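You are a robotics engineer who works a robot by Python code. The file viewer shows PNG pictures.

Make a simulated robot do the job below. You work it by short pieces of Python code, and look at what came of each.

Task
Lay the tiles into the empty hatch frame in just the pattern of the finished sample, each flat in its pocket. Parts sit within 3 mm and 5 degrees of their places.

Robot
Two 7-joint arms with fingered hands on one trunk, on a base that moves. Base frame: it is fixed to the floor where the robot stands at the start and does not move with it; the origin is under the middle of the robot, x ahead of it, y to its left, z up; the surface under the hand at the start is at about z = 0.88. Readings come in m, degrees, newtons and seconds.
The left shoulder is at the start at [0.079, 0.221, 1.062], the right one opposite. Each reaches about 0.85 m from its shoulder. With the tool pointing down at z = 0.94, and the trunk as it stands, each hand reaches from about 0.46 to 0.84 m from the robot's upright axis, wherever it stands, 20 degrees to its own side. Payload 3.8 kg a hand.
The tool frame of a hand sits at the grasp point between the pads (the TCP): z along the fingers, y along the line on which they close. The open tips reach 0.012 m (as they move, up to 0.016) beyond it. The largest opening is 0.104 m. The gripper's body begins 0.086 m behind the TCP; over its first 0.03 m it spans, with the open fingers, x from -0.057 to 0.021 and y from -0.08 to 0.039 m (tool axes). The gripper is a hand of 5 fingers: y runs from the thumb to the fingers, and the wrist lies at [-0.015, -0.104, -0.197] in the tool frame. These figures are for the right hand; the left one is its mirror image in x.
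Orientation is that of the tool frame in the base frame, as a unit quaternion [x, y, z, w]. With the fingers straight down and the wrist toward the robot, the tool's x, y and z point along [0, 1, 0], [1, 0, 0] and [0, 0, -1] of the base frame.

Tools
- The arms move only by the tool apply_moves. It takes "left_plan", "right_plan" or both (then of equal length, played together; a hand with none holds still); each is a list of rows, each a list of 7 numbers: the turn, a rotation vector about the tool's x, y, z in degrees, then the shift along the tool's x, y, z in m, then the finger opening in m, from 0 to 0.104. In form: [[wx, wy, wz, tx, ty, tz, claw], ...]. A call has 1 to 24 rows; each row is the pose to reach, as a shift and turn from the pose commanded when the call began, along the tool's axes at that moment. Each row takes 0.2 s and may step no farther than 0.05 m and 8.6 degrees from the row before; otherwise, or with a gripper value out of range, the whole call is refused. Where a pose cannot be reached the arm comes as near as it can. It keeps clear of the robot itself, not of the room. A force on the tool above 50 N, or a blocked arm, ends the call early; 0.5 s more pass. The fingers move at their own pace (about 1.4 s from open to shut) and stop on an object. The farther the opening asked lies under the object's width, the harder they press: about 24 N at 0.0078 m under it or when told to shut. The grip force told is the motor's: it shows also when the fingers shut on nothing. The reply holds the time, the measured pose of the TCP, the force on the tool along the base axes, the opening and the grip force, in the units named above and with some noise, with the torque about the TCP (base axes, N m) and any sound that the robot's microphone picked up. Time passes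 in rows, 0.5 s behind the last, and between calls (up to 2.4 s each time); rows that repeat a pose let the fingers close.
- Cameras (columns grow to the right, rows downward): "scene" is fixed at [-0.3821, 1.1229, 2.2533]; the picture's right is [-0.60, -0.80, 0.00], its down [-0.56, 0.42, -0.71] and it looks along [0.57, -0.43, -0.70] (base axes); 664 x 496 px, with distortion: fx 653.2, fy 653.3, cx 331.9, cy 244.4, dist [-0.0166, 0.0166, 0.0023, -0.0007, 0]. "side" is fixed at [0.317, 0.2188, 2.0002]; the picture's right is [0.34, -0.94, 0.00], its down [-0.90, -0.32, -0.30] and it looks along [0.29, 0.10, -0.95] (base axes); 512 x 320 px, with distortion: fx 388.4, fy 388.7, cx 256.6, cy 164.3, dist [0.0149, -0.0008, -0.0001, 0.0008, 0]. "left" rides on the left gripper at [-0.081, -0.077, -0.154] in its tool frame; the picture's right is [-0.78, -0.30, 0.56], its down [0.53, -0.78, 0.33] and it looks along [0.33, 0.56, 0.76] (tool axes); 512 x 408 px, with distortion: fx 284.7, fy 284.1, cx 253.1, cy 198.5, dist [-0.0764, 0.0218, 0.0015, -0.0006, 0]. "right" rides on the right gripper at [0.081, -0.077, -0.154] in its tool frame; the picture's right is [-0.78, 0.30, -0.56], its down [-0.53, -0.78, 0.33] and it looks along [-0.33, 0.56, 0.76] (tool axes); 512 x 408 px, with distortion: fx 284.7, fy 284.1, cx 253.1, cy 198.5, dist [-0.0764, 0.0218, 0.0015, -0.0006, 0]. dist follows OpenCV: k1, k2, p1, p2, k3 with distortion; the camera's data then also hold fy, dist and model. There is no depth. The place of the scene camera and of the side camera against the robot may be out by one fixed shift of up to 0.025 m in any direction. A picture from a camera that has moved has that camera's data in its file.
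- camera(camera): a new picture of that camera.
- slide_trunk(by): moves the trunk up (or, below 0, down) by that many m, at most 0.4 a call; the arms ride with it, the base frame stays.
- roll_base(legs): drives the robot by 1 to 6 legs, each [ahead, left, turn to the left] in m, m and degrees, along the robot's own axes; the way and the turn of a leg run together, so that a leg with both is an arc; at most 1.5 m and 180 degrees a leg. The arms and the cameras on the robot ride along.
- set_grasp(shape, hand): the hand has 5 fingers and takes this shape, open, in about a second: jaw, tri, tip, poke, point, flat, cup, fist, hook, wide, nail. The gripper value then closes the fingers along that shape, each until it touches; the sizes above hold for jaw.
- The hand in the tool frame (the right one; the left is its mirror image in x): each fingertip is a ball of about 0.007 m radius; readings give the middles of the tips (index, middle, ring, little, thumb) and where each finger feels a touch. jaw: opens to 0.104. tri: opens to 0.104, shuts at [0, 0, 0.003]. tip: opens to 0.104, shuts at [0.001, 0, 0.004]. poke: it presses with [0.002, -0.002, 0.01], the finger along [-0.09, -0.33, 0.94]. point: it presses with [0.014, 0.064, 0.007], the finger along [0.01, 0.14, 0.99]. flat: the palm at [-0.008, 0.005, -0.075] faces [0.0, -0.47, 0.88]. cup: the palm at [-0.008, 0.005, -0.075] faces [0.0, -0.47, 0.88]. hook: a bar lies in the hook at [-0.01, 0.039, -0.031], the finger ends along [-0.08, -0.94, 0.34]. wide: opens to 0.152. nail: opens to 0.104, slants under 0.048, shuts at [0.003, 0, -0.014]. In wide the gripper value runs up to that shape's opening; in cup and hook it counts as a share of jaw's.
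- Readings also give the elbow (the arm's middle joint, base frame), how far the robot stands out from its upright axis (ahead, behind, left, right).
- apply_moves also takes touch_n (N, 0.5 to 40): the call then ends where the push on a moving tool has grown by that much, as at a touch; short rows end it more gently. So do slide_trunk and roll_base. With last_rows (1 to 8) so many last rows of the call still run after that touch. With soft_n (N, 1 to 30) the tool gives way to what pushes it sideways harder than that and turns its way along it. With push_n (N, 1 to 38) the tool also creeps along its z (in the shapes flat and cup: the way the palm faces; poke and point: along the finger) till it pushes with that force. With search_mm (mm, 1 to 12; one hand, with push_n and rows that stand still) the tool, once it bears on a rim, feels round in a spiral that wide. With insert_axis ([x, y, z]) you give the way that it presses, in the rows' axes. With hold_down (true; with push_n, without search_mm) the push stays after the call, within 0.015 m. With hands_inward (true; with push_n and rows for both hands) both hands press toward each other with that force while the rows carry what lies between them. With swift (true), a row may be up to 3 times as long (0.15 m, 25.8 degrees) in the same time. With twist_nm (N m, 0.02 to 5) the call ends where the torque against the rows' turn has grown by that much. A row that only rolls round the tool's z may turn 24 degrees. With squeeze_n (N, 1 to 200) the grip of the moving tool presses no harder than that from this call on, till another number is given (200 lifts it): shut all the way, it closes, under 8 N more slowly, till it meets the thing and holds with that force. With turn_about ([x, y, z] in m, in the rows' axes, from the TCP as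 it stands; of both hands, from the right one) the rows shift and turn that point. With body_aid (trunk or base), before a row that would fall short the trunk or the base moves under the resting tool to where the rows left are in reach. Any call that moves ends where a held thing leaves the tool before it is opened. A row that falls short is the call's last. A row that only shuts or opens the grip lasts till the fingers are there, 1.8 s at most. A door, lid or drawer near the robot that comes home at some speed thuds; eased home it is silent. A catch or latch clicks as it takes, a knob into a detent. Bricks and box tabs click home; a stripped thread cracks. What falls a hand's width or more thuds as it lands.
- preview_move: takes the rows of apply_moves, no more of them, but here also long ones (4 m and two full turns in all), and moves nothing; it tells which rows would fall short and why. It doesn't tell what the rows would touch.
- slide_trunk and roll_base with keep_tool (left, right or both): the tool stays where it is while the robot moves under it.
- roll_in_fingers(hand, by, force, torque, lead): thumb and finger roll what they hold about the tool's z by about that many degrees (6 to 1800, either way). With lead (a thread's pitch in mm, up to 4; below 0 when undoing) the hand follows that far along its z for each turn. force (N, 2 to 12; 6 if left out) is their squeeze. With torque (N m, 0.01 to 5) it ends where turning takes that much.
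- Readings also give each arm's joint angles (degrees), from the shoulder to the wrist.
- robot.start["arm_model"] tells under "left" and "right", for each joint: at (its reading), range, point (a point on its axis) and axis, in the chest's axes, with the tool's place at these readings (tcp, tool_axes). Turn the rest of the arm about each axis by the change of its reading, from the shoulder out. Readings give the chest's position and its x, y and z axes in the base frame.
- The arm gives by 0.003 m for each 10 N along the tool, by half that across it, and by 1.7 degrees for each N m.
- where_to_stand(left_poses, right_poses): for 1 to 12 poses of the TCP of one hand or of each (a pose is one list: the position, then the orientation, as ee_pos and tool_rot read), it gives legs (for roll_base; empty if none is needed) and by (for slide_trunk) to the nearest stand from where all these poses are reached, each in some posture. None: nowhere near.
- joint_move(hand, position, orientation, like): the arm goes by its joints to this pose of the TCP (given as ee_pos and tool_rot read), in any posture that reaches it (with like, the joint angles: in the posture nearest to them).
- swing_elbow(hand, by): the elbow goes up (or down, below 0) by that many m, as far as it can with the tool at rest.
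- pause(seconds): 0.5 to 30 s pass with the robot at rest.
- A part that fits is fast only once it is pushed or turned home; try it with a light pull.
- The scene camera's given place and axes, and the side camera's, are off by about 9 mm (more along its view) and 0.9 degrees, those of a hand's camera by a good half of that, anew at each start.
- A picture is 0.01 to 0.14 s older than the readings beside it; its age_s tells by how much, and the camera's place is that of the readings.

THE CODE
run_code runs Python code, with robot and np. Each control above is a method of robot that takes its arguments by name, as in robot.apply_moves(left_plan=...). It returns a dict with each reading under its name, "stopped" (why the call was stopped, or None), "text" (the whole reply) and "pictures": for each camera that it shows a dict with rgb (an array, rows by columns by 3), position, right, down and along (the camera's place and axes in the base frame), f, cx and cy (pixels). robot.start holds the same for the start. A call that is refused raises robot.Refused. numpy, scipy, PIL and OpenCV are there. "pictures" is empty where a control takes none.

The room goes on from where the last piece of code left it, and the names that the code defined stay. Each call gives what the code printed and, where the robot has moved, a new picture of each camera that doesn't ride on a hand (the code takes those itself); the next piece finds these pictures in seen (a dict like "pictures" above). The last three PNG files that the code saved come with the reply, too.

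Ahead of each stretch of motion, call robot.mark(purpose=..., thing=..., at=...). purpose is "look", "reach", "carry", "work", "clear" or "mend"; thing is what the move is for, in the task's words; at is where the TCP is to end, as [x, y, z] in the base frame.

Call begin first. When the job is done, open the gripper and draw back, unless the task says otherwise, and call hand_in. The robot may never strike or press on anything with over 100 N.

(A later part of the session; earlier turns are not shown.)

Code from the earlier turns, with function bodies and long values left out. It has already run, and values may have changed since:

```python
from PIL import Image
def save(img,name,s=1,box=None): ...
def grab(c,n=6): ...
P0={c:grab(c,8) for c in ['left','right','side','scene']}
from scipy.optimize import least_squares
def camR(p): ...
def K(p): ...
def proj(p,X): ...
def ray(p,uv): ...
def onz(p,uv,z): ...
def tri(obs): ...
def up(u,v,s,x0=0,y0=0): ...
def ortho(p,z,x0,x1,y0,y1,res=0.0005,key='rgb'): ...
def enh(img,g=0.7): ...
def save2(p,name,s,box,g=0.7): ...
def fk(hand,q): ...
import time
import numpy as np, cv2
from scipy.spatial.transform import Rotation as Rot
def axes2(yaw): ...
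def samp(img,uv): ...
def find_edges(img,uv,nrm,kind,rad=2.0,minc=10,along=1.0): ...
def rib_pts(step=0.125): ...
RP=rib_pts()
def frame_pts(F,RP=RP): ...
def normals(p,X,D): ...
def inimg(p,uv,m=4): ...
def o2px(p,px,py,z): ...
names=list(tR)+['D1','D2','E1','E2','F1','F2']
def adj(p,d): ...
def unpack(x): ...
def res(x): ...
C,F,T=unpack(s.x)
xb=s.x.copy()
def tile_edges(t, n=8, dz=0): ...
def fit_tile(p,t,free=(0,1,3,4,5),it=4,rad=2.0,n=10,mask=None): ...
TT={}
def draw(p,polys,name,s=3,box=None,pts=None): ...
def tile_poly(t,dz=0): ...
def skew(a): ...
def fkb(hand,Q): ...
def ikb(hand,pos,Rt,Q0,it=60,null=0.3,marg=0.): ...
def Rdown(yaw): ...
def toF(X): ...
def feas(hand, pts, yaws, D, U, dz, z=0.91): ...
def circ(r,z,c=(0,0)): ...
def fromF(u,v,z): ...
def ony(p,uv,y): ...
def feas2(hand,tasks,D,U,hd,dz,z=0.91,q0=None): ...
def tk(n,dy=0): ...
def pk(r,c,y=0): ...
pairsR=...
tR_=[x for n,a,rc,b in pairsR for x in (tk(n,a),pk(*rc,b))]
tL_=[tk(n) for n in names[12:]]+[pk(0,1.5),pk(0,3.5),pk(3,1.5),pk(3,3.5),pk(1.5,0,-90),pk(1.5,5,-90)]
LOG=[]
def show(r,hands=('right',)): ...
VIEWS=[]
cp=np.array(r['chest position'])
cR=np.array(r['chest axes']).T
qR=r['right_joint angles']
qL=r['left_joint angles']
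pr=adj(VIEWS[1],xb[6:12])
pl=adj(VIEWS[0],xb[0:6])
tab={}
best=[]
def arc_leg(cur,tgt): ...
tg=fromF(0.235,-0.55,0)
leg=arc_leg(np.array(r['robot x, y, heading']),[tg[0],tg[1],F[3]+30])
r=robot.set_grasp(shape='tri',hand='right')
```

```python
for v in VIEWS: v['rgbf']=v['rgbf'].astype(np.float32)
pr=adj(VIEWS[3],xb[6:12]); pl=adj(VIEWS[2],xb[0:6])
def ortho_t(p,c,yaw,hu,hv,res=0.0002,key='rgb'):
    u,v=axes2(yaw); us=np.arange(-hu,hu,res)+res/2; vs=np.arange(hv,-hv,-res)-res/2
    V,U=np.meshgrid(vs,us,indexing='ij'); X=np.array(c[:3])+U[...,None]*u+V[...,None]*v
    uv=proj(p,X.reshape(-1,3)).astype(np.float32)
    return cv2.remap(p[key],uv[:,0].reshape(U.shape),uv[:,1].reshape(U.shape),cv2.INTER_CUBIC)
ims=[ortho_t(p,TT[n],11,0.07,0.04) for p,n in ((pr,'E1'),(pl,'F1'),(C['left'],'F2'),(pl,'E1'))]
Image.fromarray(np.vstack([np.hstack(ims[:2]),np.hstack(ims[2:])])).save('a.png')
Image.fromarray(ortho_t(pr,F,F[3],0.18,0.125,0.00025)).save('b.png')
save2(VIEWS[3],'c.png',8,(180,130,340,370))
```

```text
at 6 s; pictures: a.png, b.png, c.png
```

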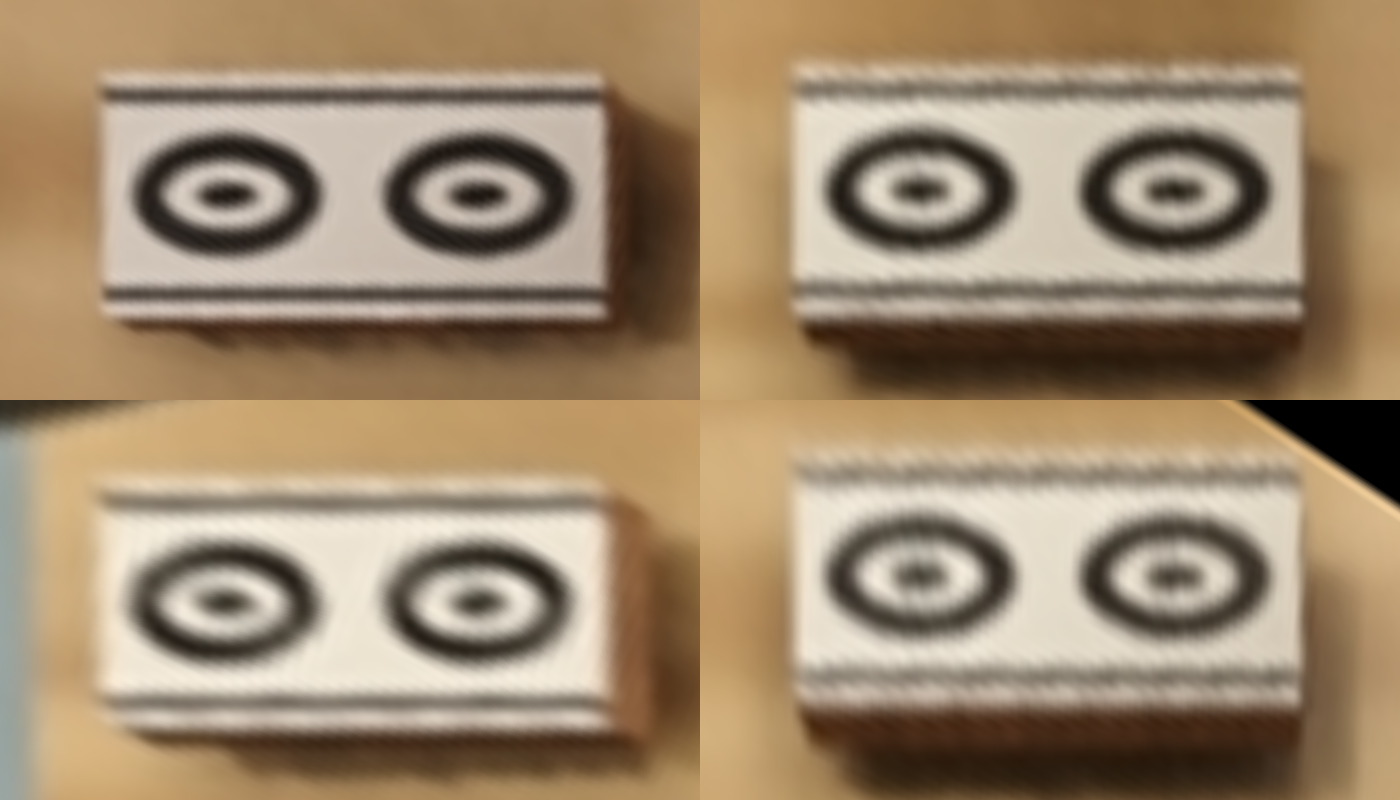

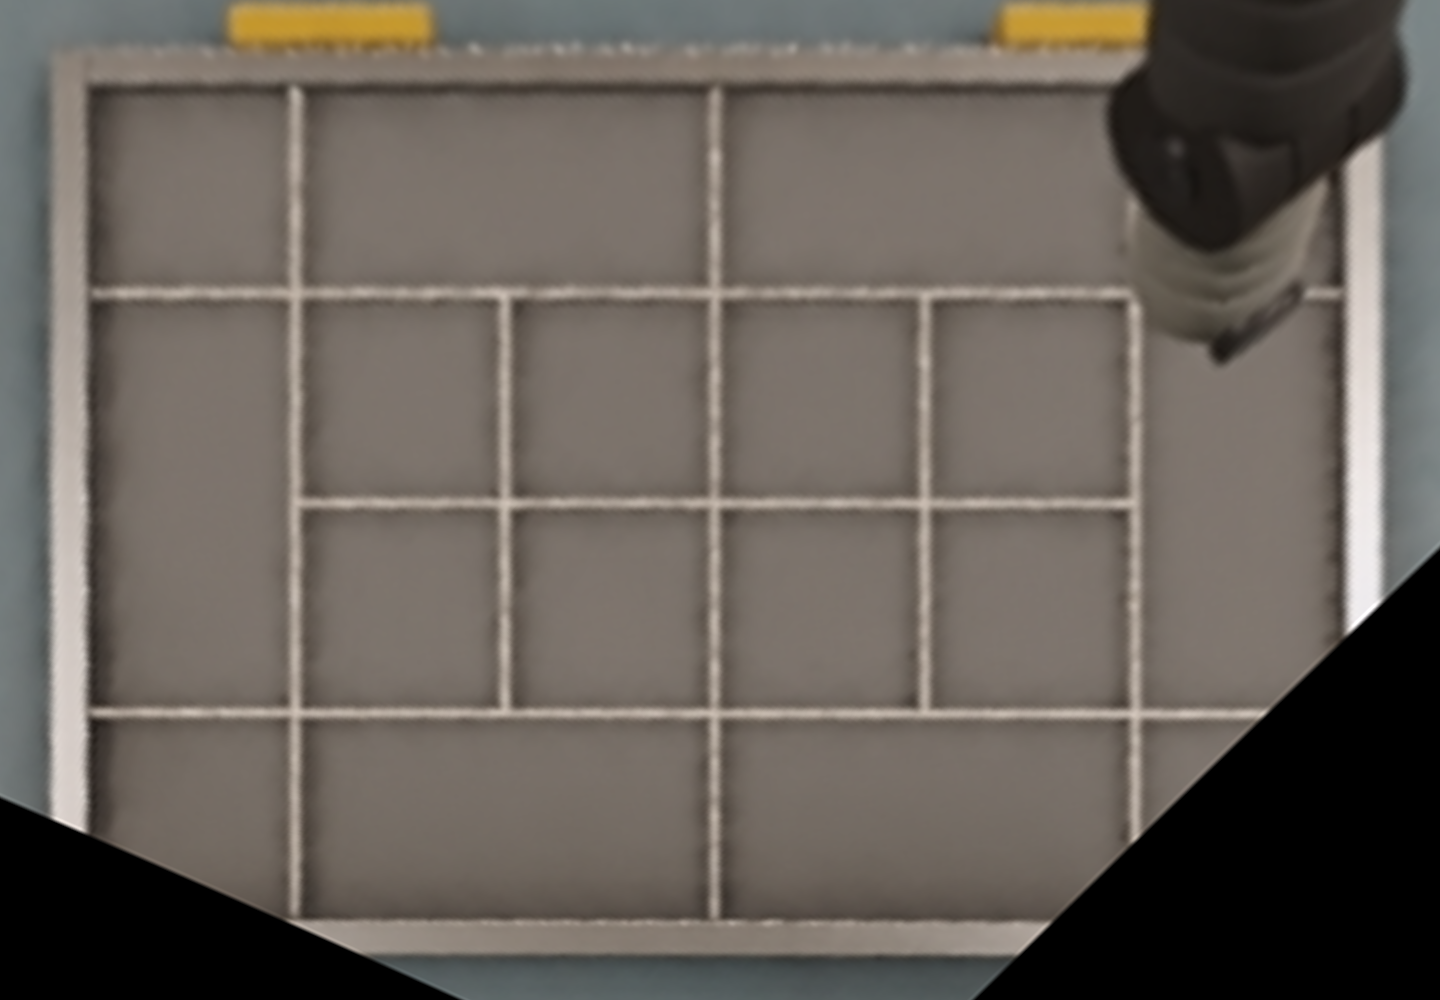

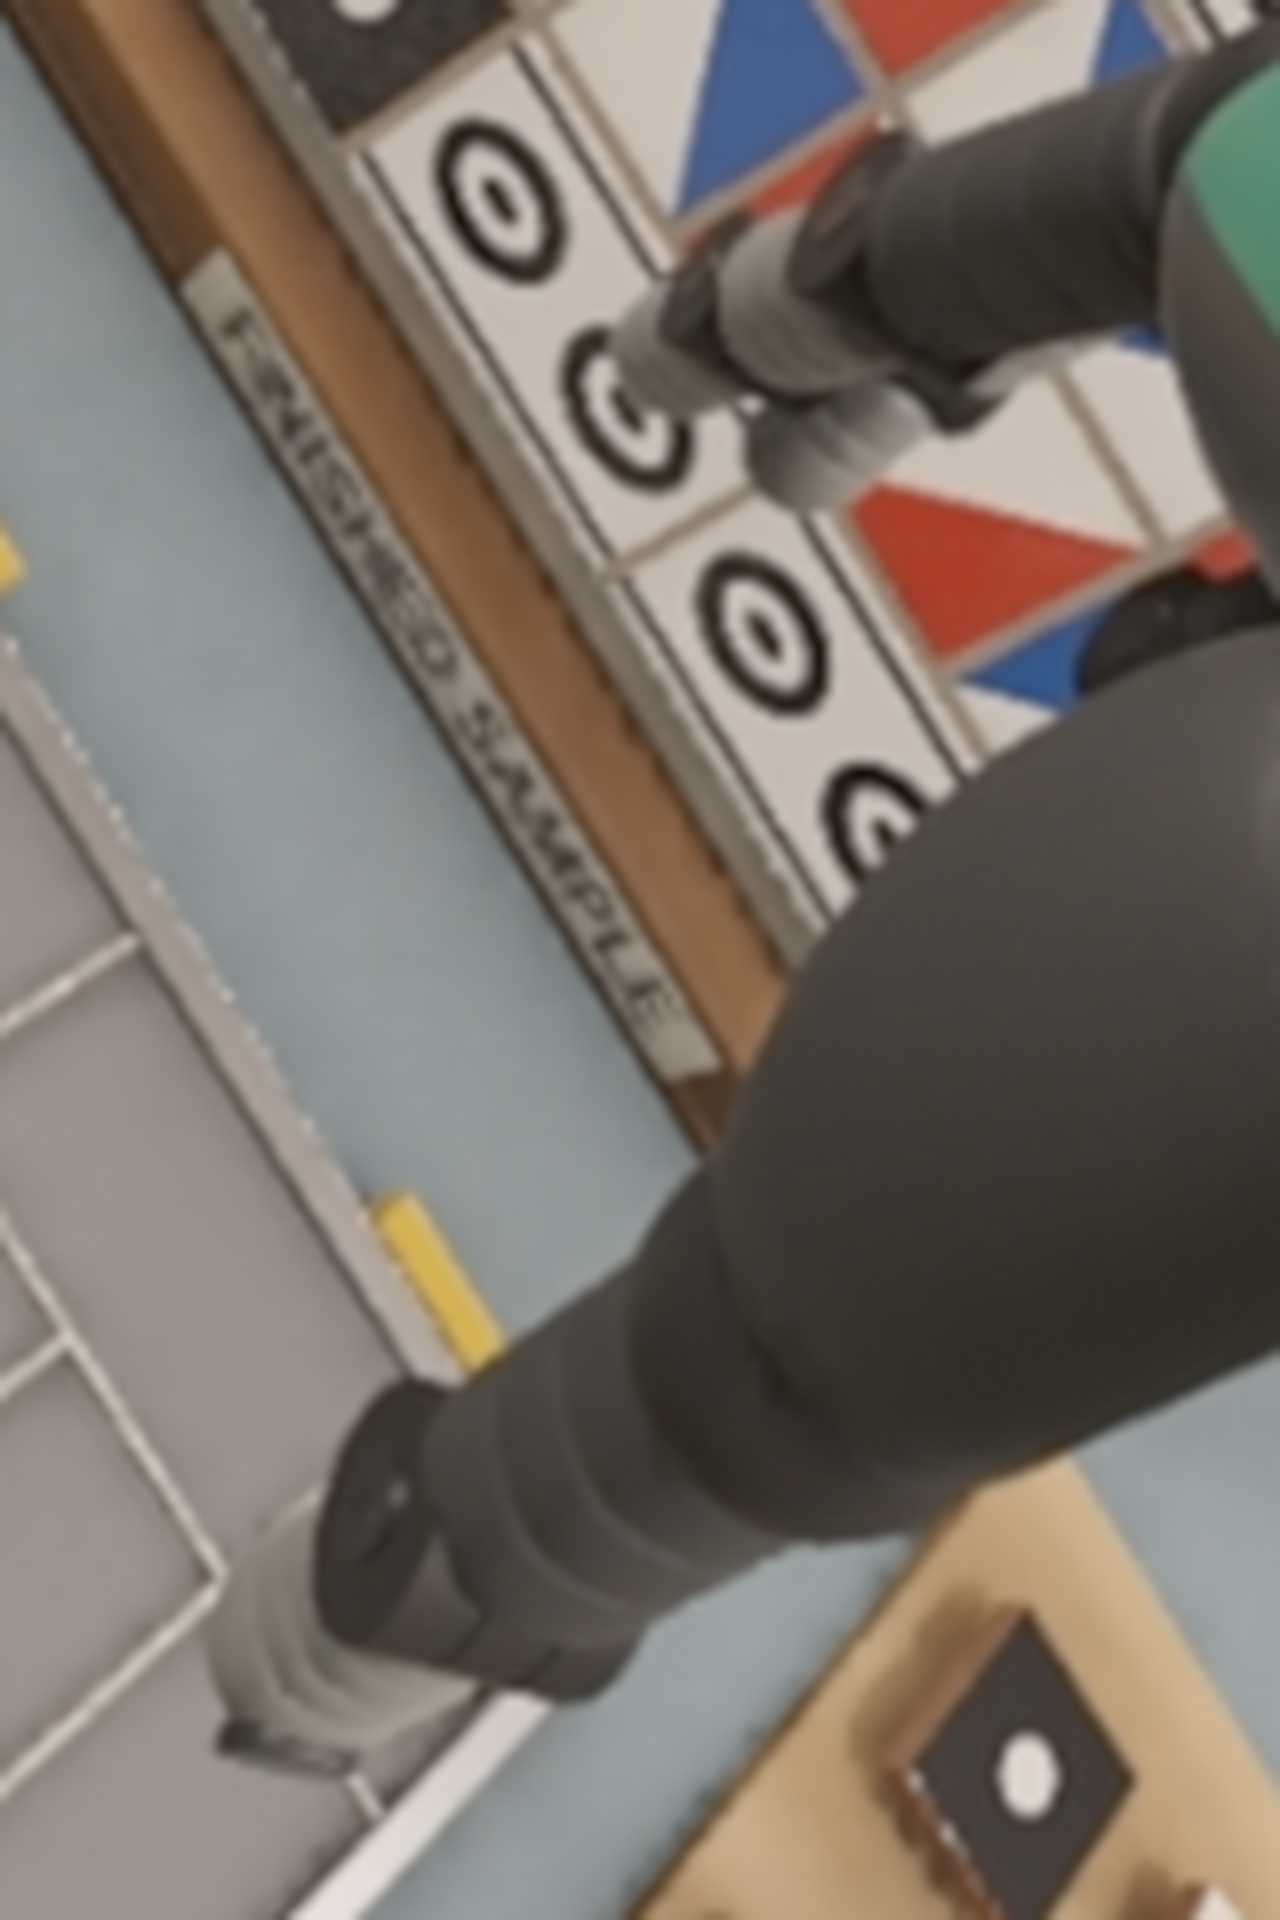

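```python
lib3=r'''
from scipy.sparse import lil_matrix
def rotm(v):
    v=np.asarray(v,float); return cv2.Rodrigues(v)[0]
def objR(o):  # o: x,y,z,yaw,tilt about u,tilt about v ; local x=u(right), y=v(ahead)
    u,v=axes2(o[3]); return np.c_[u,v,[0,0,1.]]@rotm(np.radians([o[4],o[5],0.]))
def proj2(cam,p,X):
    c=(X-cam[1])@cam[0].T; x=c[:,0]/c[:,2];y=c[:,1]/c[:,2]
    k1,k2,p1,p2,k3=p['dist']; r2=x*x+y*y; d=1+k1*r2+k2*r2*r2
    return np.c_[p['f']*(x*d+2*p1*x*y+p2*(r2+2*x*x))+p['cx'],p['fy']*(y*d+p1*(r2+2*y*y)+2*p2*x*y)+p['cy']]
def withcam(p,cam):
    q=dict(p); q['position']=cam[1]; q['right'],q['down'],q['along']=cam[0]; return q
def pert(cam,d):  # camera axes
    return rotm(np.radians(d[3:6])).T@cam[0],cam[1]+cam[0].T@d[:3]
SHN=['pitch','s','dot','len','wid','stripe','ru','ra','rb','rimi','rimo','rimz']
SH=np.array([.0525,.048,.008,.101,.0484,.0199,.025,.0186,.0123,-.0008,.008,.002])
def _lin(rows):
    # rows: (dict of shape coefs -> 3-vectors, tangent, kind)
    A=np.zeros((len(rows),3,len(SHN)))
    for i,(d,t,k) in enumerate(rows):
        for n,v in d.items(): A[i,:,SHN.index(n)]=v
    D=np.array([r[1] for r in rows],float); return A,D/np.linalg.norm(D,axis=1,keepdims=True),np.array([r[2] for r in rows])
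def mkfeat():
    Fe={}
    rows=[({'pitch':(a,b,0)},(c,d,0),1) for a,b,c,d in RP]
    for sg in (1,-1):
        for t in np.arange(-3,3,.25)+.125:
            rows.append(({'pitch':(t,2*sg,0),'rimi':(0,sg,0),'rimz':(0,0,1)},(1,0,0),3))
            rows.append(({'pitch':(t,2*sg,0),'rimo':(0,sg,0),'rimz':(0,0,1)},(1,0,0),4))
        for t in np.arange(-2,2,.25)+.125:
            rows.append(({'pitch':(3*sg,t,0),'rimi':(sg,0,0),'rimz':(0,0,1)},(0,1,0),3))
            rows.append(({'pitch':(3*sg,t,0),'rimo':(sg,0,0),'rimz':(0,0,1)},(0,1,0),4))
    Fe['frame']=_lin(rows)
    sq=[]
    for sg in (.5,-.5):
        for t in np.linspace(-.42,.42,12):
            sq+=[({'s':(t,sg,0)},(1,0,0),0),({'s':(sg,t,0)},(0,1,0),0)]
    Fe['k']=_lin(sq+[({'dot':(np.cos(a),np.sin(a),0)},(-np.sin(a),np.cos(a),0),0) for a in np.arange(16)*np.pi/8])
    Fe['d+']=_lin(sq+[({'s':(t,t,0)},(1,1,0),0) for t in np.linspace(-.38,.38,16)])
    Fe['d-']=_lin(sq+[({'s':(t,-t,0)},(1,-1,0),0) for t in np.linspace(-.38,.38,16)])
    rows=[]
    for sg in (1,-1):
        for t in np.linspace(-.45,.45,20):
            rows+=[({'len':(t,0,0),'stripe':(0,sg,0)},(1,0,0),2),({'len':(t,0,0),'wid':(0,sg/2,0)},(1,0,0),5)]
        for t in np.linspace(-.33,.33,10): rows.append(({'len':(sg/2,0,0),'wid':(0,t,0)},(0,1,0),0))
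        for a in np.arange(20)*np.pi/10: rows.append(({'ru':(sg,0,0),'ra':(np.cos(a),0,0),'rb':(0,np.sin(a),0)},(-18.6*np.sin(a),12.3*np.cos(a),0),0))
    Fe['l']=_lin(rows)
    return Fe
FE=mkfeat()
def opts(ty,o,sh,idx=slice(None)):
    return (FE[ty][0][idx]@sh)@objR(o).T+o[:3]
def halfsz(ty): return np.array([0.0505 if ty=='l' else 0.024,0.024])
TH=0.008
def blocked(cpos,X,ty,o,m=0.0015):
    R=objR(o); a=(cpos-o[:3])@R; b=(X-o[:3])@R; d=b-a; h=halfsz(ty)+m
    lo=np.array([-h[0],-h[1],-TH-m]);hi=np.array([h[0],h[1],m])
    d=np.where(np.abs(d)<1e-9,1e-9,d); t1=(lo-a)/d;t2=(hi-a)/d
    tn=np.minimum(t1,t2).max(1);tf=np.maximum(t1,t2).min(1)
    return (tn<tf)&(tn<1)&(tf>0)
def handmask(p):
    if p['cam'] not in ('left','right'): return p.get('mask',np.zeros(p['rgb'].shape[:2],np.uint8))
    h=p['cam']; m=np.zeros((408,512),np.uint8); fx=(lambda u:u) if h=='right' else (lambda u:506-u)
    dy=0 if h=='right' else 4
    cv2.fillPoly(m,[np.array([(fx(u),v+dy) for u,v in [(322,150),(345,128),(385,135),(450,180),(520,245),(520,420),(420,420),(365,300),(330,300),(305,215)]],np.int32)],1)
    cam=MOUNT[h]; tips=proj2(cam,p,np.array(p['r'][h+'_fingertips']))
    def cap(a,ra,b,rb):
        for t in np.linspace(0,1,15): cv2.circle(m,tuple(int(x) for x in (1-t)*np.array(a)+t*np.array(b)),int((1-t)*ra+t*rb),1,-1)
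    cap(tips[4],21,(fx(335),255+dy),58)
    cap(tips[0],14,(fx(335),160+dy),27); cap(tips[1],13,(fx(335),175+dy),24); cap(tips[2],13,(fx(345),195+dy),22); cap(tips[3],13,(fx(355),205+dy),20)
    return m
def find_all(img,a,nr,kind,rad):
    off=np.zeros(len(a));w=np.zeros(len(a))
    for k,sel in (('step',(kind!=1)&(kind!=2)),('ridge',kind==1),('dark',kind==2)):
        if sel.any():
            off[sel],w[sel]=find_edges(img if k!='dark' else 255-img,a[sel],nr[sel],'step' if k=='step' else 'ridge',rad=rad,minc=6)
    return off,w
def measure(p,cam,objs,which=None,rad=2.0):
    """objs: name->(type,pose)"""
    if 'hm' not in p: p['hm']=handmask(p)
    out=[]; hand=p['cam'] in ('left','right')
    for n in (objs if which is None else which):
        ty,o=objs[n]; X=opts(ty,o,SH); D=FE[ty][1]@objR(o).T; kind=FE[ty][2]
        c=(X-cam[1])@cam[0].T; ok=(c[:,2]>0.05)&(np.hypot(c[:,0],c[:,1])<1.35*c[:,2])
        if not ok.any(): continue
        a=proj2(cam,p,X); ok&=inimg(p,a,6)
        ai=np.clip(np.round(np.nan_to_num(a)),0,np.array(p['hm'].shape[::-1])-1).astype(int); ok&=p['hm'][ai[:,1],ai[:,0]]==0
        for n2,(t2,o2) in objs.items():
            if n2!=n and t2!='frame' and ok.any(): ok&=~blocked(cam[1],X,t2,o2)
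        t=proj2(cam,p,X+1e-4*D)-a; t/=np.linalg.norm(t,axis=1,keepdims=True); nr=np.c_[t[:,1],-t[:,0]]
        side=np.cross(D,[0,0,1.]); scale=np.abs(((proj2(cam,p,X+1e-3*side)-a)*nr).sum(1))  # px per mm across
        ok&=~((kind==5)&(scale<0.8)); ok&=~(((kind==3)|(kind==4))&(scale<0.45))
        if not hand and ty=='l': ok&=(kind==0)
        idx=np.nonzero(ok)[0]
        if len(idx)<4: continue
        off,w=find_all(p['rgbf'],a[idx],nr[idx],kind[idx],rad); g=w>0
        wt=np.minimum(1,w/20)*np.where((kind[idx]==3)|(kind[idx]==4),0.4,1)
        if g.sum()>=4: out.append((n,idx[g],(a[idx]+off[:,None]*nr[idx])[g],nr[idx][g],wt[g]))
    return out
def resid(p,cam,objs,meas,sh=None):
    sh=SH if sh is None else sh
    return np.concatenate([((proj2(cam,p,opts(*objs[n],sh,idx))-m)*nr).sum(1)*w for n,idx,m,nr,w in meas]) if meas else np.zeros(0)
def rob(r,s=0.15): return np.sign(r)*np.sqrt(2*np.log1p((r/s)**2/2*1.0))*1.0 if False else np.sign(r)*np.sqrt(4*np.log1p((r/s)**2/4))
def locate(p,cam,objs,which=None,sig=(.003,.3),rads=(3.5,2.5,1.5,1.2)):
    d=np.zeros(6); sg=np.array([sig[0]]*3+[sig[1]]*3)
    for rad in rads:
        me=measure(p,pert(cam,d),objs,which,rad)
        if not me: return cam,[],None,9
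        sc=max(0.15,(rad-1.2)*.3)
        s=least_squares(lambda x:np.r_[rob(resid(p,pert(cam,x),objs,me),sc)*0.4,x/sg],d,x_scale=sg); d=s.x
    r=resid(p,pert(cam,d),objs,me)
    return pert(cam,d),me,np.linalg.inv(s.jac.T@s.jac),np.median(np.abs(r))*1.48
def fitobj(p,cam,objs,n,sig,rads=(3.5,2.5,1.5,1.2)):
    ty,o0=objs[n]; o0=np.array(o0,float); sig=np.array(sig,float); d=np.zeros(6); ob=dict(objs)
    for rad in rads:
        ob[n]=(ty,o0+d); me=measure(p,cam,ob,[n],rad)
        if not me: return o0,[],None,9
        sc=max(0.15,(rad-1.2)*.3)
        s=least_squares(lambda x:np.r_[rob(resid(p,cam,{n:(ty,o0+x)},me),sc)*0.5,x/sig],d,x_scale=sig); d=s.x
    r=resid(p,cam,{n:(ty,o0+d)},me)
    return o0+d,me,np.linalg.inv(s.jac.T@s.jac),np.median(np.abs(r))*1.48
def toolpose(r,h): return Rot.from_quat(r[h+'_tool_rot']).as_matrix(),np.array(r[h+'_ee_pos'],float)
def cam_from_tool(tp,M): return M[0]@tp[0].T,tp[1]+tp[0]@M[1]
def tool_from_cam(cam,M):
    R=cam[0].T@M[0]; return R,cam[1]-R@M[1]
def yawof(R): return np.degrees(np.arctan2(R[1,1],R[0,1]))
def viewimg(p,cam,objs,me,name,s=3,box=None):
    polys=[]
    for n,(ty,o) in objs.items():
        if ty=='frame': continue
        h=halfsz(ty);R=objR(o); X=np.array([o[:3]+R@[a*h[0],b*h[1],0] for a,b in ((1,1),(1,-1),(-1,-1),(-1,1),(1,1))])
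        c=(X-cam[1])@cam[0].T
        if (c[:,2]>0.05).all() and (np.hypot(c[:,0],c[:,1])<1.4*c[:,2]).all(): polys.append(X)
    draw(withcam(p,cam),polys,name,s,box,np.concatenate([m[2] for m in me]) if me else None)
'''
open('lib3.py','w').write(lib3); exec(lib3)
VIEWS=[dict(P0['left'],cam='left',r=robot.start),dict(P0['right'],cam='right',r=robot.start)]+VIEWS
NOM={}
for h in ['left','right']:
    Rs=[];ts=[]
    for v in VIEWS:
        if v['cam']==h:
            R,t=toolpose(v['r'],h); Rs.append(camR(v)@R); ts.append(R.T@(v['position']-t))
    print(h,np.array(ts),[np.round(np.degrees(Rot.from_matrix(a@Rs[0].T).as_rotvec()),2) for a in Rs])
    NOM[h]=(Rot.from_matrix(Rs).mean().as_matrix(),np.array([0.081 if h=='right' else -0.081,-0.077,-0.154]))
MOUNT={'left':pert(NOM['left'],xb[0:6]),'right':pert(NOM['right'],xb[6:12])}
types={'A1':'k','B1':'k','B2':'k','C4':'k','A2':'d+','A3':'d-','A4':'d+','B3':'d+','B4':'d+','C1':'d+','C2':'d-','C3':'d+'}
OBJ={'frame':('frame',np.r_[F[:4],0,0])}
for n in names: OBJ[n]=(types.get(n,'l'),np.r_[TT[n][:4],0,0])
for v in VIEWS:
    h=v['cam']; c0=cam_from_tool(toolpose(v['r'],h),MOUNT[h])
    cam,me,cv,e=locate(v,c0,OBJ); v['fit']=cam
    print(h,[(m[0],len(m[1])) for m in me],round(e,2),cam[1]-c0[1],np.round(np.degrees(Rot.from_matrix(cam[0].T@c0[0]).as_rotvec()),2))
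    if v is VIEWS[5]: viewimg(v,cam,OBJ,me,'a.png')
    if v is VIEWS[0]: viewimg(v,cam,OBJ,me,'b.png')
    if v is VIEWS[1]: viewimg(v,cam,OBJ,me,'c.png')
```

```text
left [[-0.0822 -0.0772 -0.1527]
 [-0.082  -0.0776 -0.1554]
 [-0.0817 -0.0755 -0.1547]] [array([0., 0., 0.]), array([-0.1 ,  0.04,  0.05]), array([-0.09, -0.05,  0.15])]
right [[ 0.0803 -0.0778 -0.1558]
 [ 0.0816 -0.0774 -0.1541]
 [ 0.0822 -0.0759 -0.1542]] [array([0., 0., 0.]), array([0.06, 0.04, 0.07]), array([0.08, 0.09, 0.02])]
left [('frame', 287), ('A1', 45), ('B1', 64), ('C1', 54), ('F1', 10), ('F2', 100)] 0.2 [ 0.0017 -0.0023 -0.0007] [ 0.14  0.34 -0.  ]
right [('frame', 4), ('A1', 64), ('A2', 63), ('A3', 64), ('A4', 64), ('B1', 64), ('B2', 64), ('B3', 63), ('B4', 63), ('C1', 53), ('C2', 64), ('C3', 64), ('C4', 64)] 0.32 [-0.0009 -0.0011  0.0015] [ 0.05 -0.09  0.01]
left [('frame', 288), ('A1', 45), ('B1', 64), ('C1', 54), ('F1', 10), ('F2', 99)] 0.21 [ 0.0013 -0.0021  0.002 ] [0.12 0.23 0.  ]
right [('frame', 4), ('A1', 64), ('A2', 63), ('A3', 64), ('A4', 64), ('B1', 64), ('B2', 64), ('B3', 64), ('B4', 63), ('C1', 53), ('C2', 64), ('C3', 64), ('C4', 64)] 0.3 [-0.0005  0.      0.0014] [ 0.   -0.09  0.01]
left [('frame', 25), ('D2', 82), ('E1', 96), ('E2', 100), ('F1', 100), ('F2', 100)] 0.34 [ 0.0044 -0.0009  0.0012] [-0.01  0.4   0.16]
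right [('frame', 273), ('A1', 63), ('A2', 54), ('B1', 37), ('D1', 100), ('D2', 40), ('E1', 100), ('E2', 41), ('F1', 28)] 0.3 [ 0.0016 -0.001   0.0013] [0.15 0.19 0.33]
at 6 s; pictures: b.png, c.png, a.png
```

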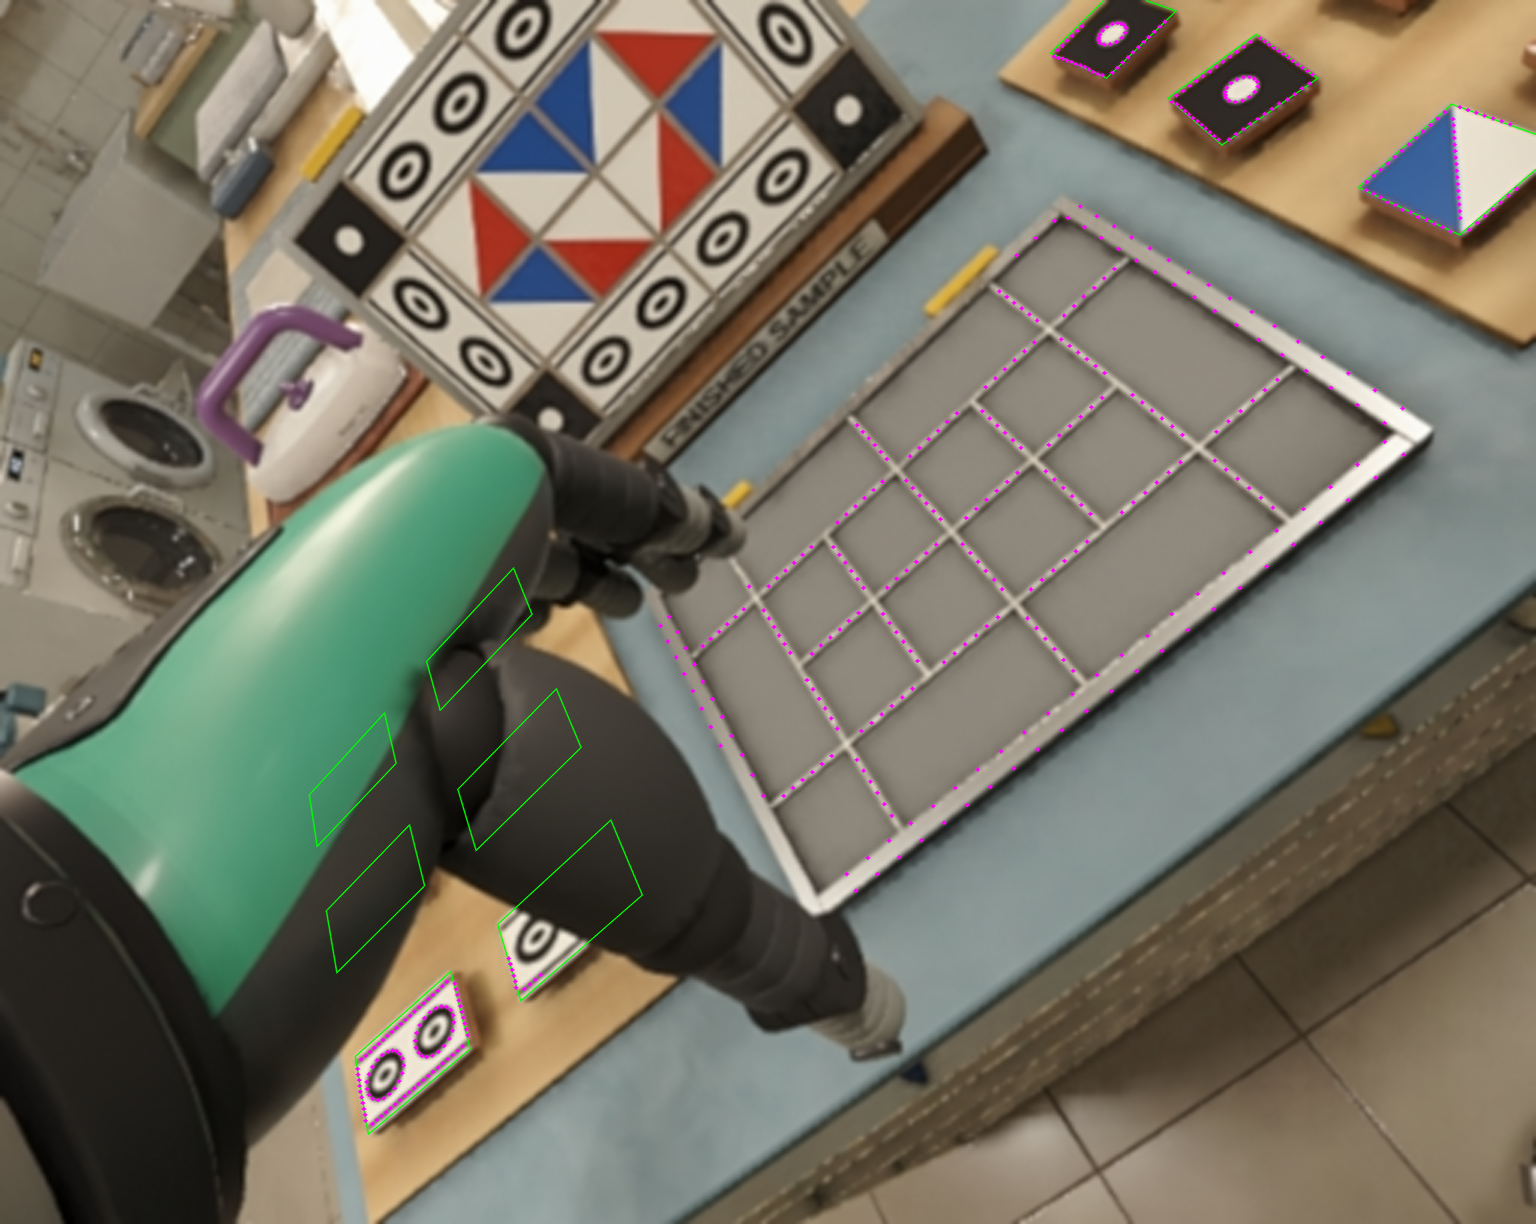

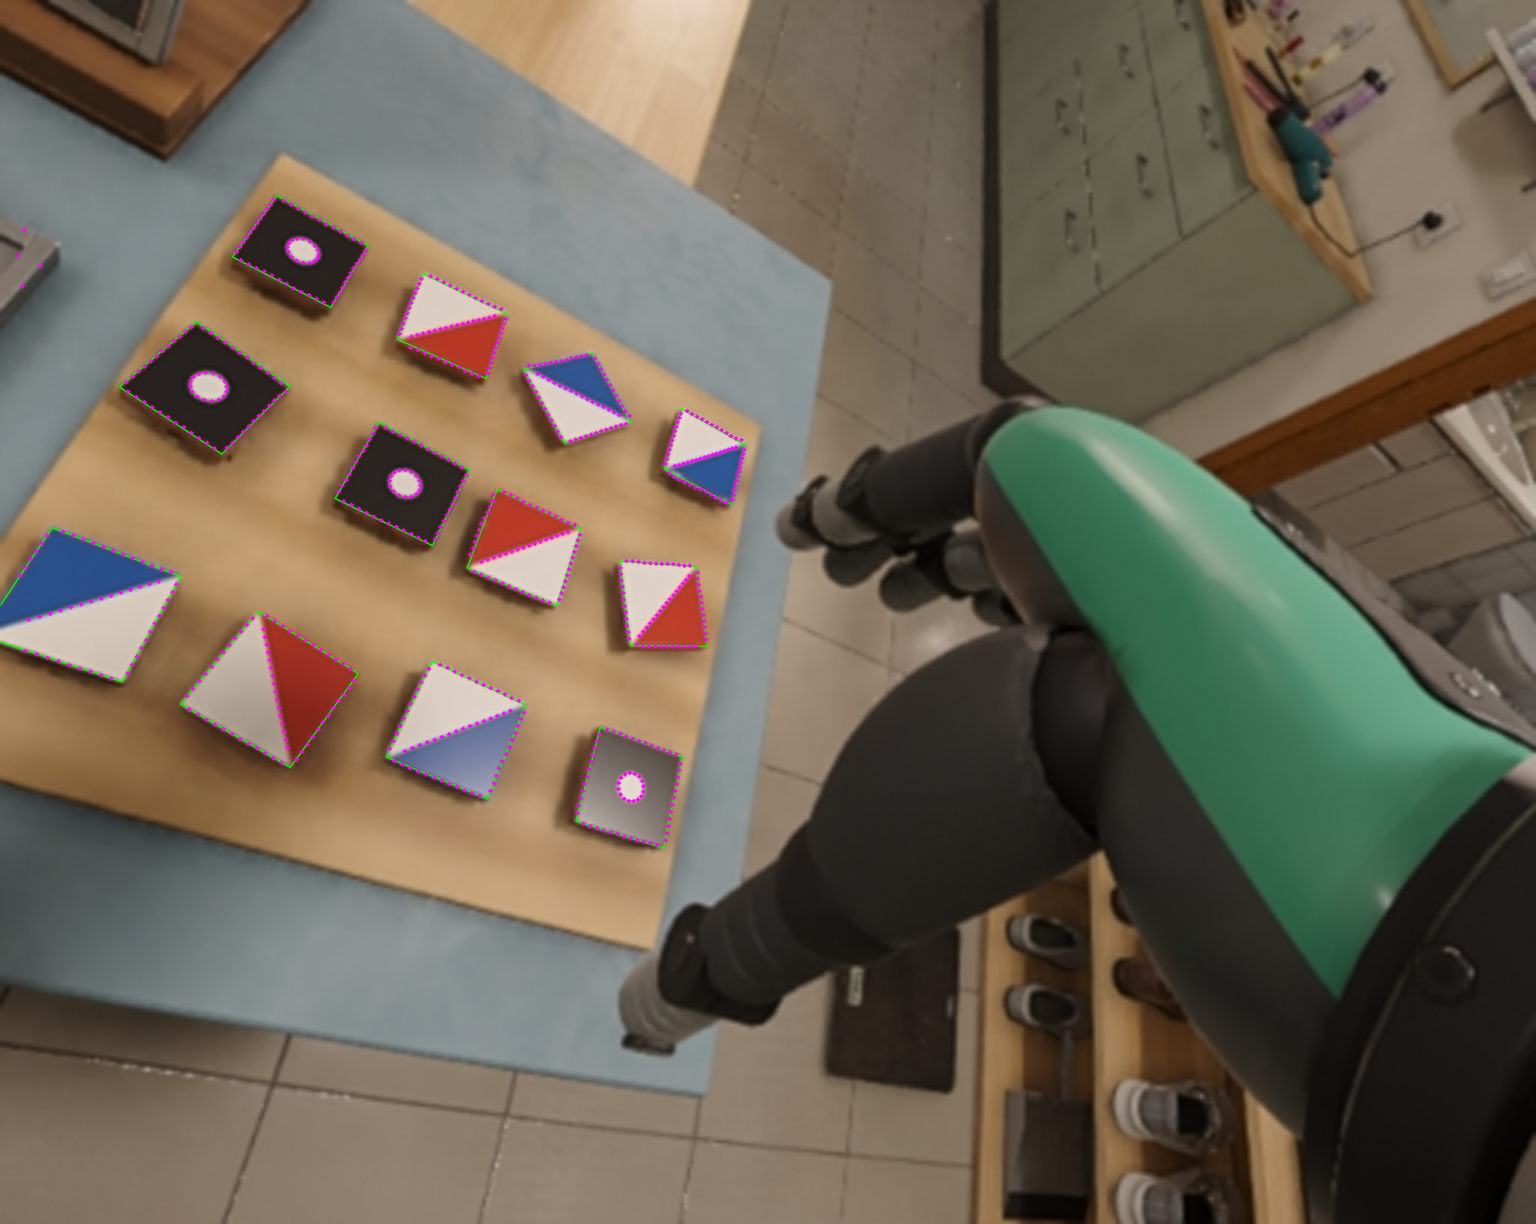

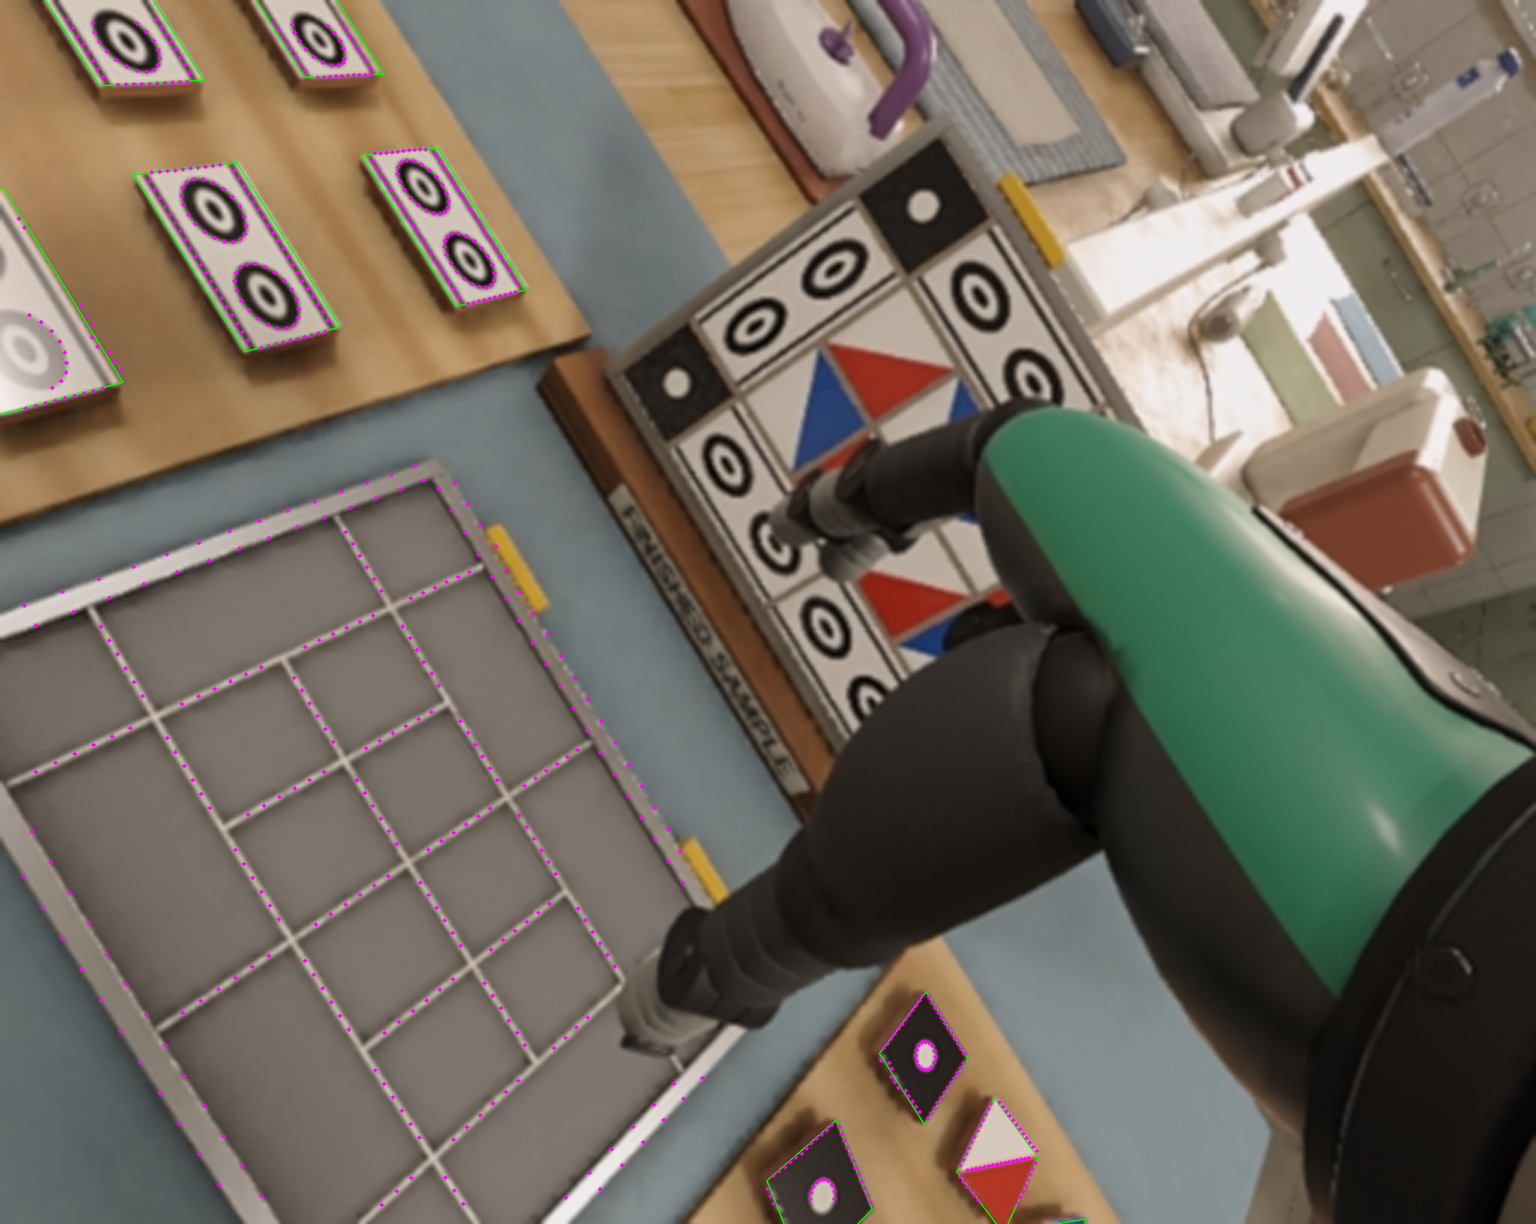

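```python
lib4=r'''
def tool_obs(v):
    h=v['cam']; return [toolpose(v['r'],h),tool_from_cam((camR(v),v['position']),NOM[h])]
def bundle(views,iters=2,rad=1.3,verbose=True,fixsh=()):
    global SH,MOUNT
    for it in range(iters):
        ME=[measure(v,v['fit'],vobjs(v),[n for n in v['static'] if n in OBJ0],rad) for v in views]
        on=[n for n in OBJ0 if n!='frame']; nv=len(views); ns=len(SH)
        iF=12+ns; iT=iF+6; iV=iT+3*len(on); N=iV+6*nv
        sc=np.r_[([1e-3]*3+[.1]*3)*2,[1e-3]*ns,1e-3,1e-3,1e-3,.1,1e-3,1e-3,[1e-3,1e-3,.1]*len(on),([1e-3]*3+[.1]*3)*nv]
        def un(x):
            M={'left':pert(MOUNT['left'],x[0:6]),'right':pert(MOUNT['right'],x[6:12])}
            ob={'frame':('frame',OBJ0['frame'][1]+np.r_[x[iF:iF+4],0,0])}
            for i,n in enumerate(on):
                d=x[iT+3*i:iT+3*i+3]; ty=OBJ0[n][0]; ob[n]=(ty,OBJ0[n][1]+[d[0],d[1],x[iF+4]+(x[iF+5] if ty=='l' else 0),d[2],0,0])
            return M,SH+x[12:iF],ob
        def rv(x,k,u=None):
            M,sh,ob=u or un(x); v=views[k]; cam=pert(v['fit'],x[iV+6*k:iV+6*k+6])
            r=[rob(resid(v,cam,ob,ME[k],sh),0.15)*0.4]
            if v['cam'] in M:
                R,t=tool_from_cam(cam,M[v['cam']])
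                for Ro,to in tool_obs(v): r+=[(t-to)/0.0009,np.degrees(cv2.Rodrigues(R@Ro.T)[0].ravel())/0.1]
            else: r+=[(cam[1]-v['position'])/0.012,np.degrees(cv2.Rodrigues(cam[0]@camR(v).T)[0].ravel())/0.6]
            return np.concatenate(r)
        def rp(x):
            M,sh,ob=un(x); r=[]
            for h in M: r+=[(M[h][1]-NOM[h][1])/0.003,np.degrees(cv2.Rodrigues(M[h][0]@NOM[h][0].T)[0].ravel())/0.3]
            r.append(x[12:iF]/np.array([1e-7 if n in fixsh else 2e-3 for n in SHN])); r.append([(ob['D1'][1][2]-ob['A1'][1][2])/0.0002]); r.append(x[iT:iV]/sc[iT:iV]/10)
            return np.concatenate(r)
        x=np.zeros(N)
        for gn in range(6):
            Hs=np.zeros((N,N));g=np.zeros(N);cost=0
            us={j:un(x+np.eye(N)[j]*sc[j]*1e-3) for j in range(iV)}; u0=un(x)
            for k in range(nv):
                r0=rv(x,k,u0); cols=list(range(iT))+[iT+3*on.index(m[0])+j for m in ME[k] if m[0]!='frame' for j in range(3)]+list(range(iV+6*k,iV+6*k+6))
                J=np.array([(rv(x+np.eye(N)[j]*sc[j]*1e-3,k,us.get(j,u0))-r0)/1e-3 for j in cols]).T
                Hs[np.ix_(cols,cols)]+=J.T@J; g[cols]+=J.T@r0; cost+=r0@r0
            r0=rp(x); J=np.array([(rp(x+np.eye(N)[j]*sc[j]*1e-3)-r0)/1e-3 for j in range(iV)]).T
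            Hs[:iV,:iV]+=J.T@J; g[:iV]+=J.T@r0
            dx=-np.linalg.solve(Hs,g); x=x+dx*sc
            if np.abs(dx).max()<0.02: break
        M,sh,ob=un(x); MOUNT=M; SH=sh
        for n in ob:
            if n in OBJ and OBJ[n][1] is OBJ0[n][1]: OBJ[n]=ob[n]
            OBJ0[n]=ob[n]
        for k,v in enumerate(views): v['fit']=pert(v['fit'],x[iV+6*k:iV+6*k+6])
    sd=np.sqrt(np.diag(np.linalg.inv(Hs)))*sc
    if verbose:
        print('cost',round(cost,1),{n:(round(s*1000,2),round(e*1000,2)) for n,s,e in zip(SHN,SH.tolist(),sd[12:iF].tolist())})
        print('frame',OBJ0['frame'][1][:4],sd[iF:iF+4],'ztop',OBJ0['A1'][1][2])
        for i,h in enumerate(['left','right']): print(h,MOUNT[h][1],sd[6*i:6*i+6],np.degrees(cv2.Rodrigues(MOUNT[h][0]@NOM[h][0].T)[0].ravel()))
        print([round(float(np.median(np.abs(resid(v,v['fit'],OBJ0,ME[k])))*1.48),3) for k,v in enumerate(views)])
def vobjs(v):
    o={n:OBJ0[n] for n in v['static']}; o.update(v.get('others',{})); return o
'''
open('lib4.py','w').write(lib4); exec(lib4)
OBJ0=dict(OBJ)
def polymask(p,polys):
    m=np.zeros(p['rgb'].shape[:2],np.uint8)
    for q in polys: cv2.fillPoly(m,[np.array(q,np.int32)],1)
    return m
vs=dict(P0['side'],cam='side',fit=(camR(C['side']),C['side']['position'])); vs['mask']=polymask(vs,[[(185,160),(230,158),(228,200),(240,250),(140,250)],[(390,200),(420,195),(420,172),(480,170),(480,260),(390,250)]])
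vc=grab('scene',8); vc['rgbf']=vc['rgbf'].astype(np.float32); vc.update(cam='scene',fit=(camR(C['scene']),C['scene']['position'])); vc['mask']=polymask(vc,[[(300,170),(375,120),(400,140),(368,185),(365,215),(340,215),(300,205)]])
FIX=[vs,vc]
for v in VIEWS+FIX: v['static']=list(OBJ0); v['raw']=v['rgbf'].copy()
def setgamma(v,g): v['rgbf']=(200*(np.maximum(v['raw'],0)/200)**g).astype(np.float32)
for g in (1,1.5,2.2):
    for v in VIEWS+FIX: setgamma(v,g)
    t0=time.time(); bundle(VIEWS+FIX); print(g,time.time()-t0)
```

```text
cost 1153.9 {'pitch': (52.42, 0.14), 's': (48.02, 0.13), 'dot': (7.27, 0.05), 'len': (101.23, 0.29), 'wid': (53.78, 0.98), 'stripe': (19.82, 0.07), 'ru': (25.32, 0.09), 'ra': (18.56, 0.08), 'rb': (12.28, 0.06), 'rimi': (-0.67, 0.11), 'rimo': (8.05, 0.12), 'rimz': (1.34, 0.22)}
frame [0.6169 0.3483 0.8895 9.6575] [0.0015 0.0012 0.0024 0.1102] ztop 0.9011836724143476
left [-0.0777 -0.0752 -0.1557] [0.0014 0.0012 0.0018 0.0757 0.0669 0.0929] [ 0.3657 -0.2967 -0.1021]
right [ 0.077  -0.0766 -0.1531] [0.0016 0.0013 0.0018 0.0824 0.074  0.0943] [0.0687 0.0542 0.1481]
[0.096, 0.236, 0.102, 0.228, 0.109, 0.089, 0.129, 0.168]
1 13.195877075195312
cost 838.9 {'pitch': (52.41, 0.14), 's': (48.05, 0.13), 'dot': (6.99, 0.05), 'len': (100.92, 0.28), 'wid': (54.09, 0.71), 'stripe': (19.8, 0.07), 'ru': (25.31, 0.08), 'ra': (18.91, 0.08), 'rb': (12.54, 0.06), 'rimi': (-0.57, 0.11), 'rimo': (7.9, 0.12), 'rimz': (1.41, 0.22)}
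frame [0.617  0.3482 0.8897 9.6487] [0.0015 0.0012 0.0024 0.11  ] ztop 0.9014086953715144
left [-0.0779 -0.0754 -0.1556] [0.0014 0.0011 0.0018 0.0753 0.066  0.0926] [ 0.3287 -0.269  -0.0948]
right [ 0.077  -0.0767 -0.1532] [0.0016 0.0013 0.0018 0.0814 0.0725 0.094 ] [0.0562 0.0242 0.1575]
[0.086, 0.147, 0.089, 0.15, 0.103, 0.085, 0.112, 0.142]
1.5 13.355805158615112
cost 701.9 {'pitch': (52.41, 0.14), 's': (48.08, 0.13), 'dot': (6.71, 0.05), 'len': (100.59, 0.28), 'wid': (54.14, 0.61), 'stripe': (19.78, 0.07), 'ru': (25.3, 0.08), 'ra': (19.27, 0.08), 'rb': (12.82, 0.06), 'rimi': (-0.46, 0.11), 'rimo': (7.74, 0.11), 'rimz': (1.5, 0.22)}
frame [0.6171 0.3482 0.8898 9.6486] [0.0015 0.0012 0.0024 0.11  ] ztop 0.9014229607158493
left [-0.0779 -0.0755 -0.1555] [0.0014 0.0011 0.0018 0.0752 0.0657 0.0925] [ 0.3066 -0.2557 -0.086 ]
right [ 0.077  -0.0767 -0.1534] [0.0016 0.0013 0.0018 0.0812 0.0721 0.0938] [ 0.0604 -0.0059  0.1716]
[0.081, 0.113, 0.079, 0.122, 0.106, 0.077, 0.115, 0.112]
2.2 11.692484617233276
at 6 s; pictures: none, as the robot has not moved
```

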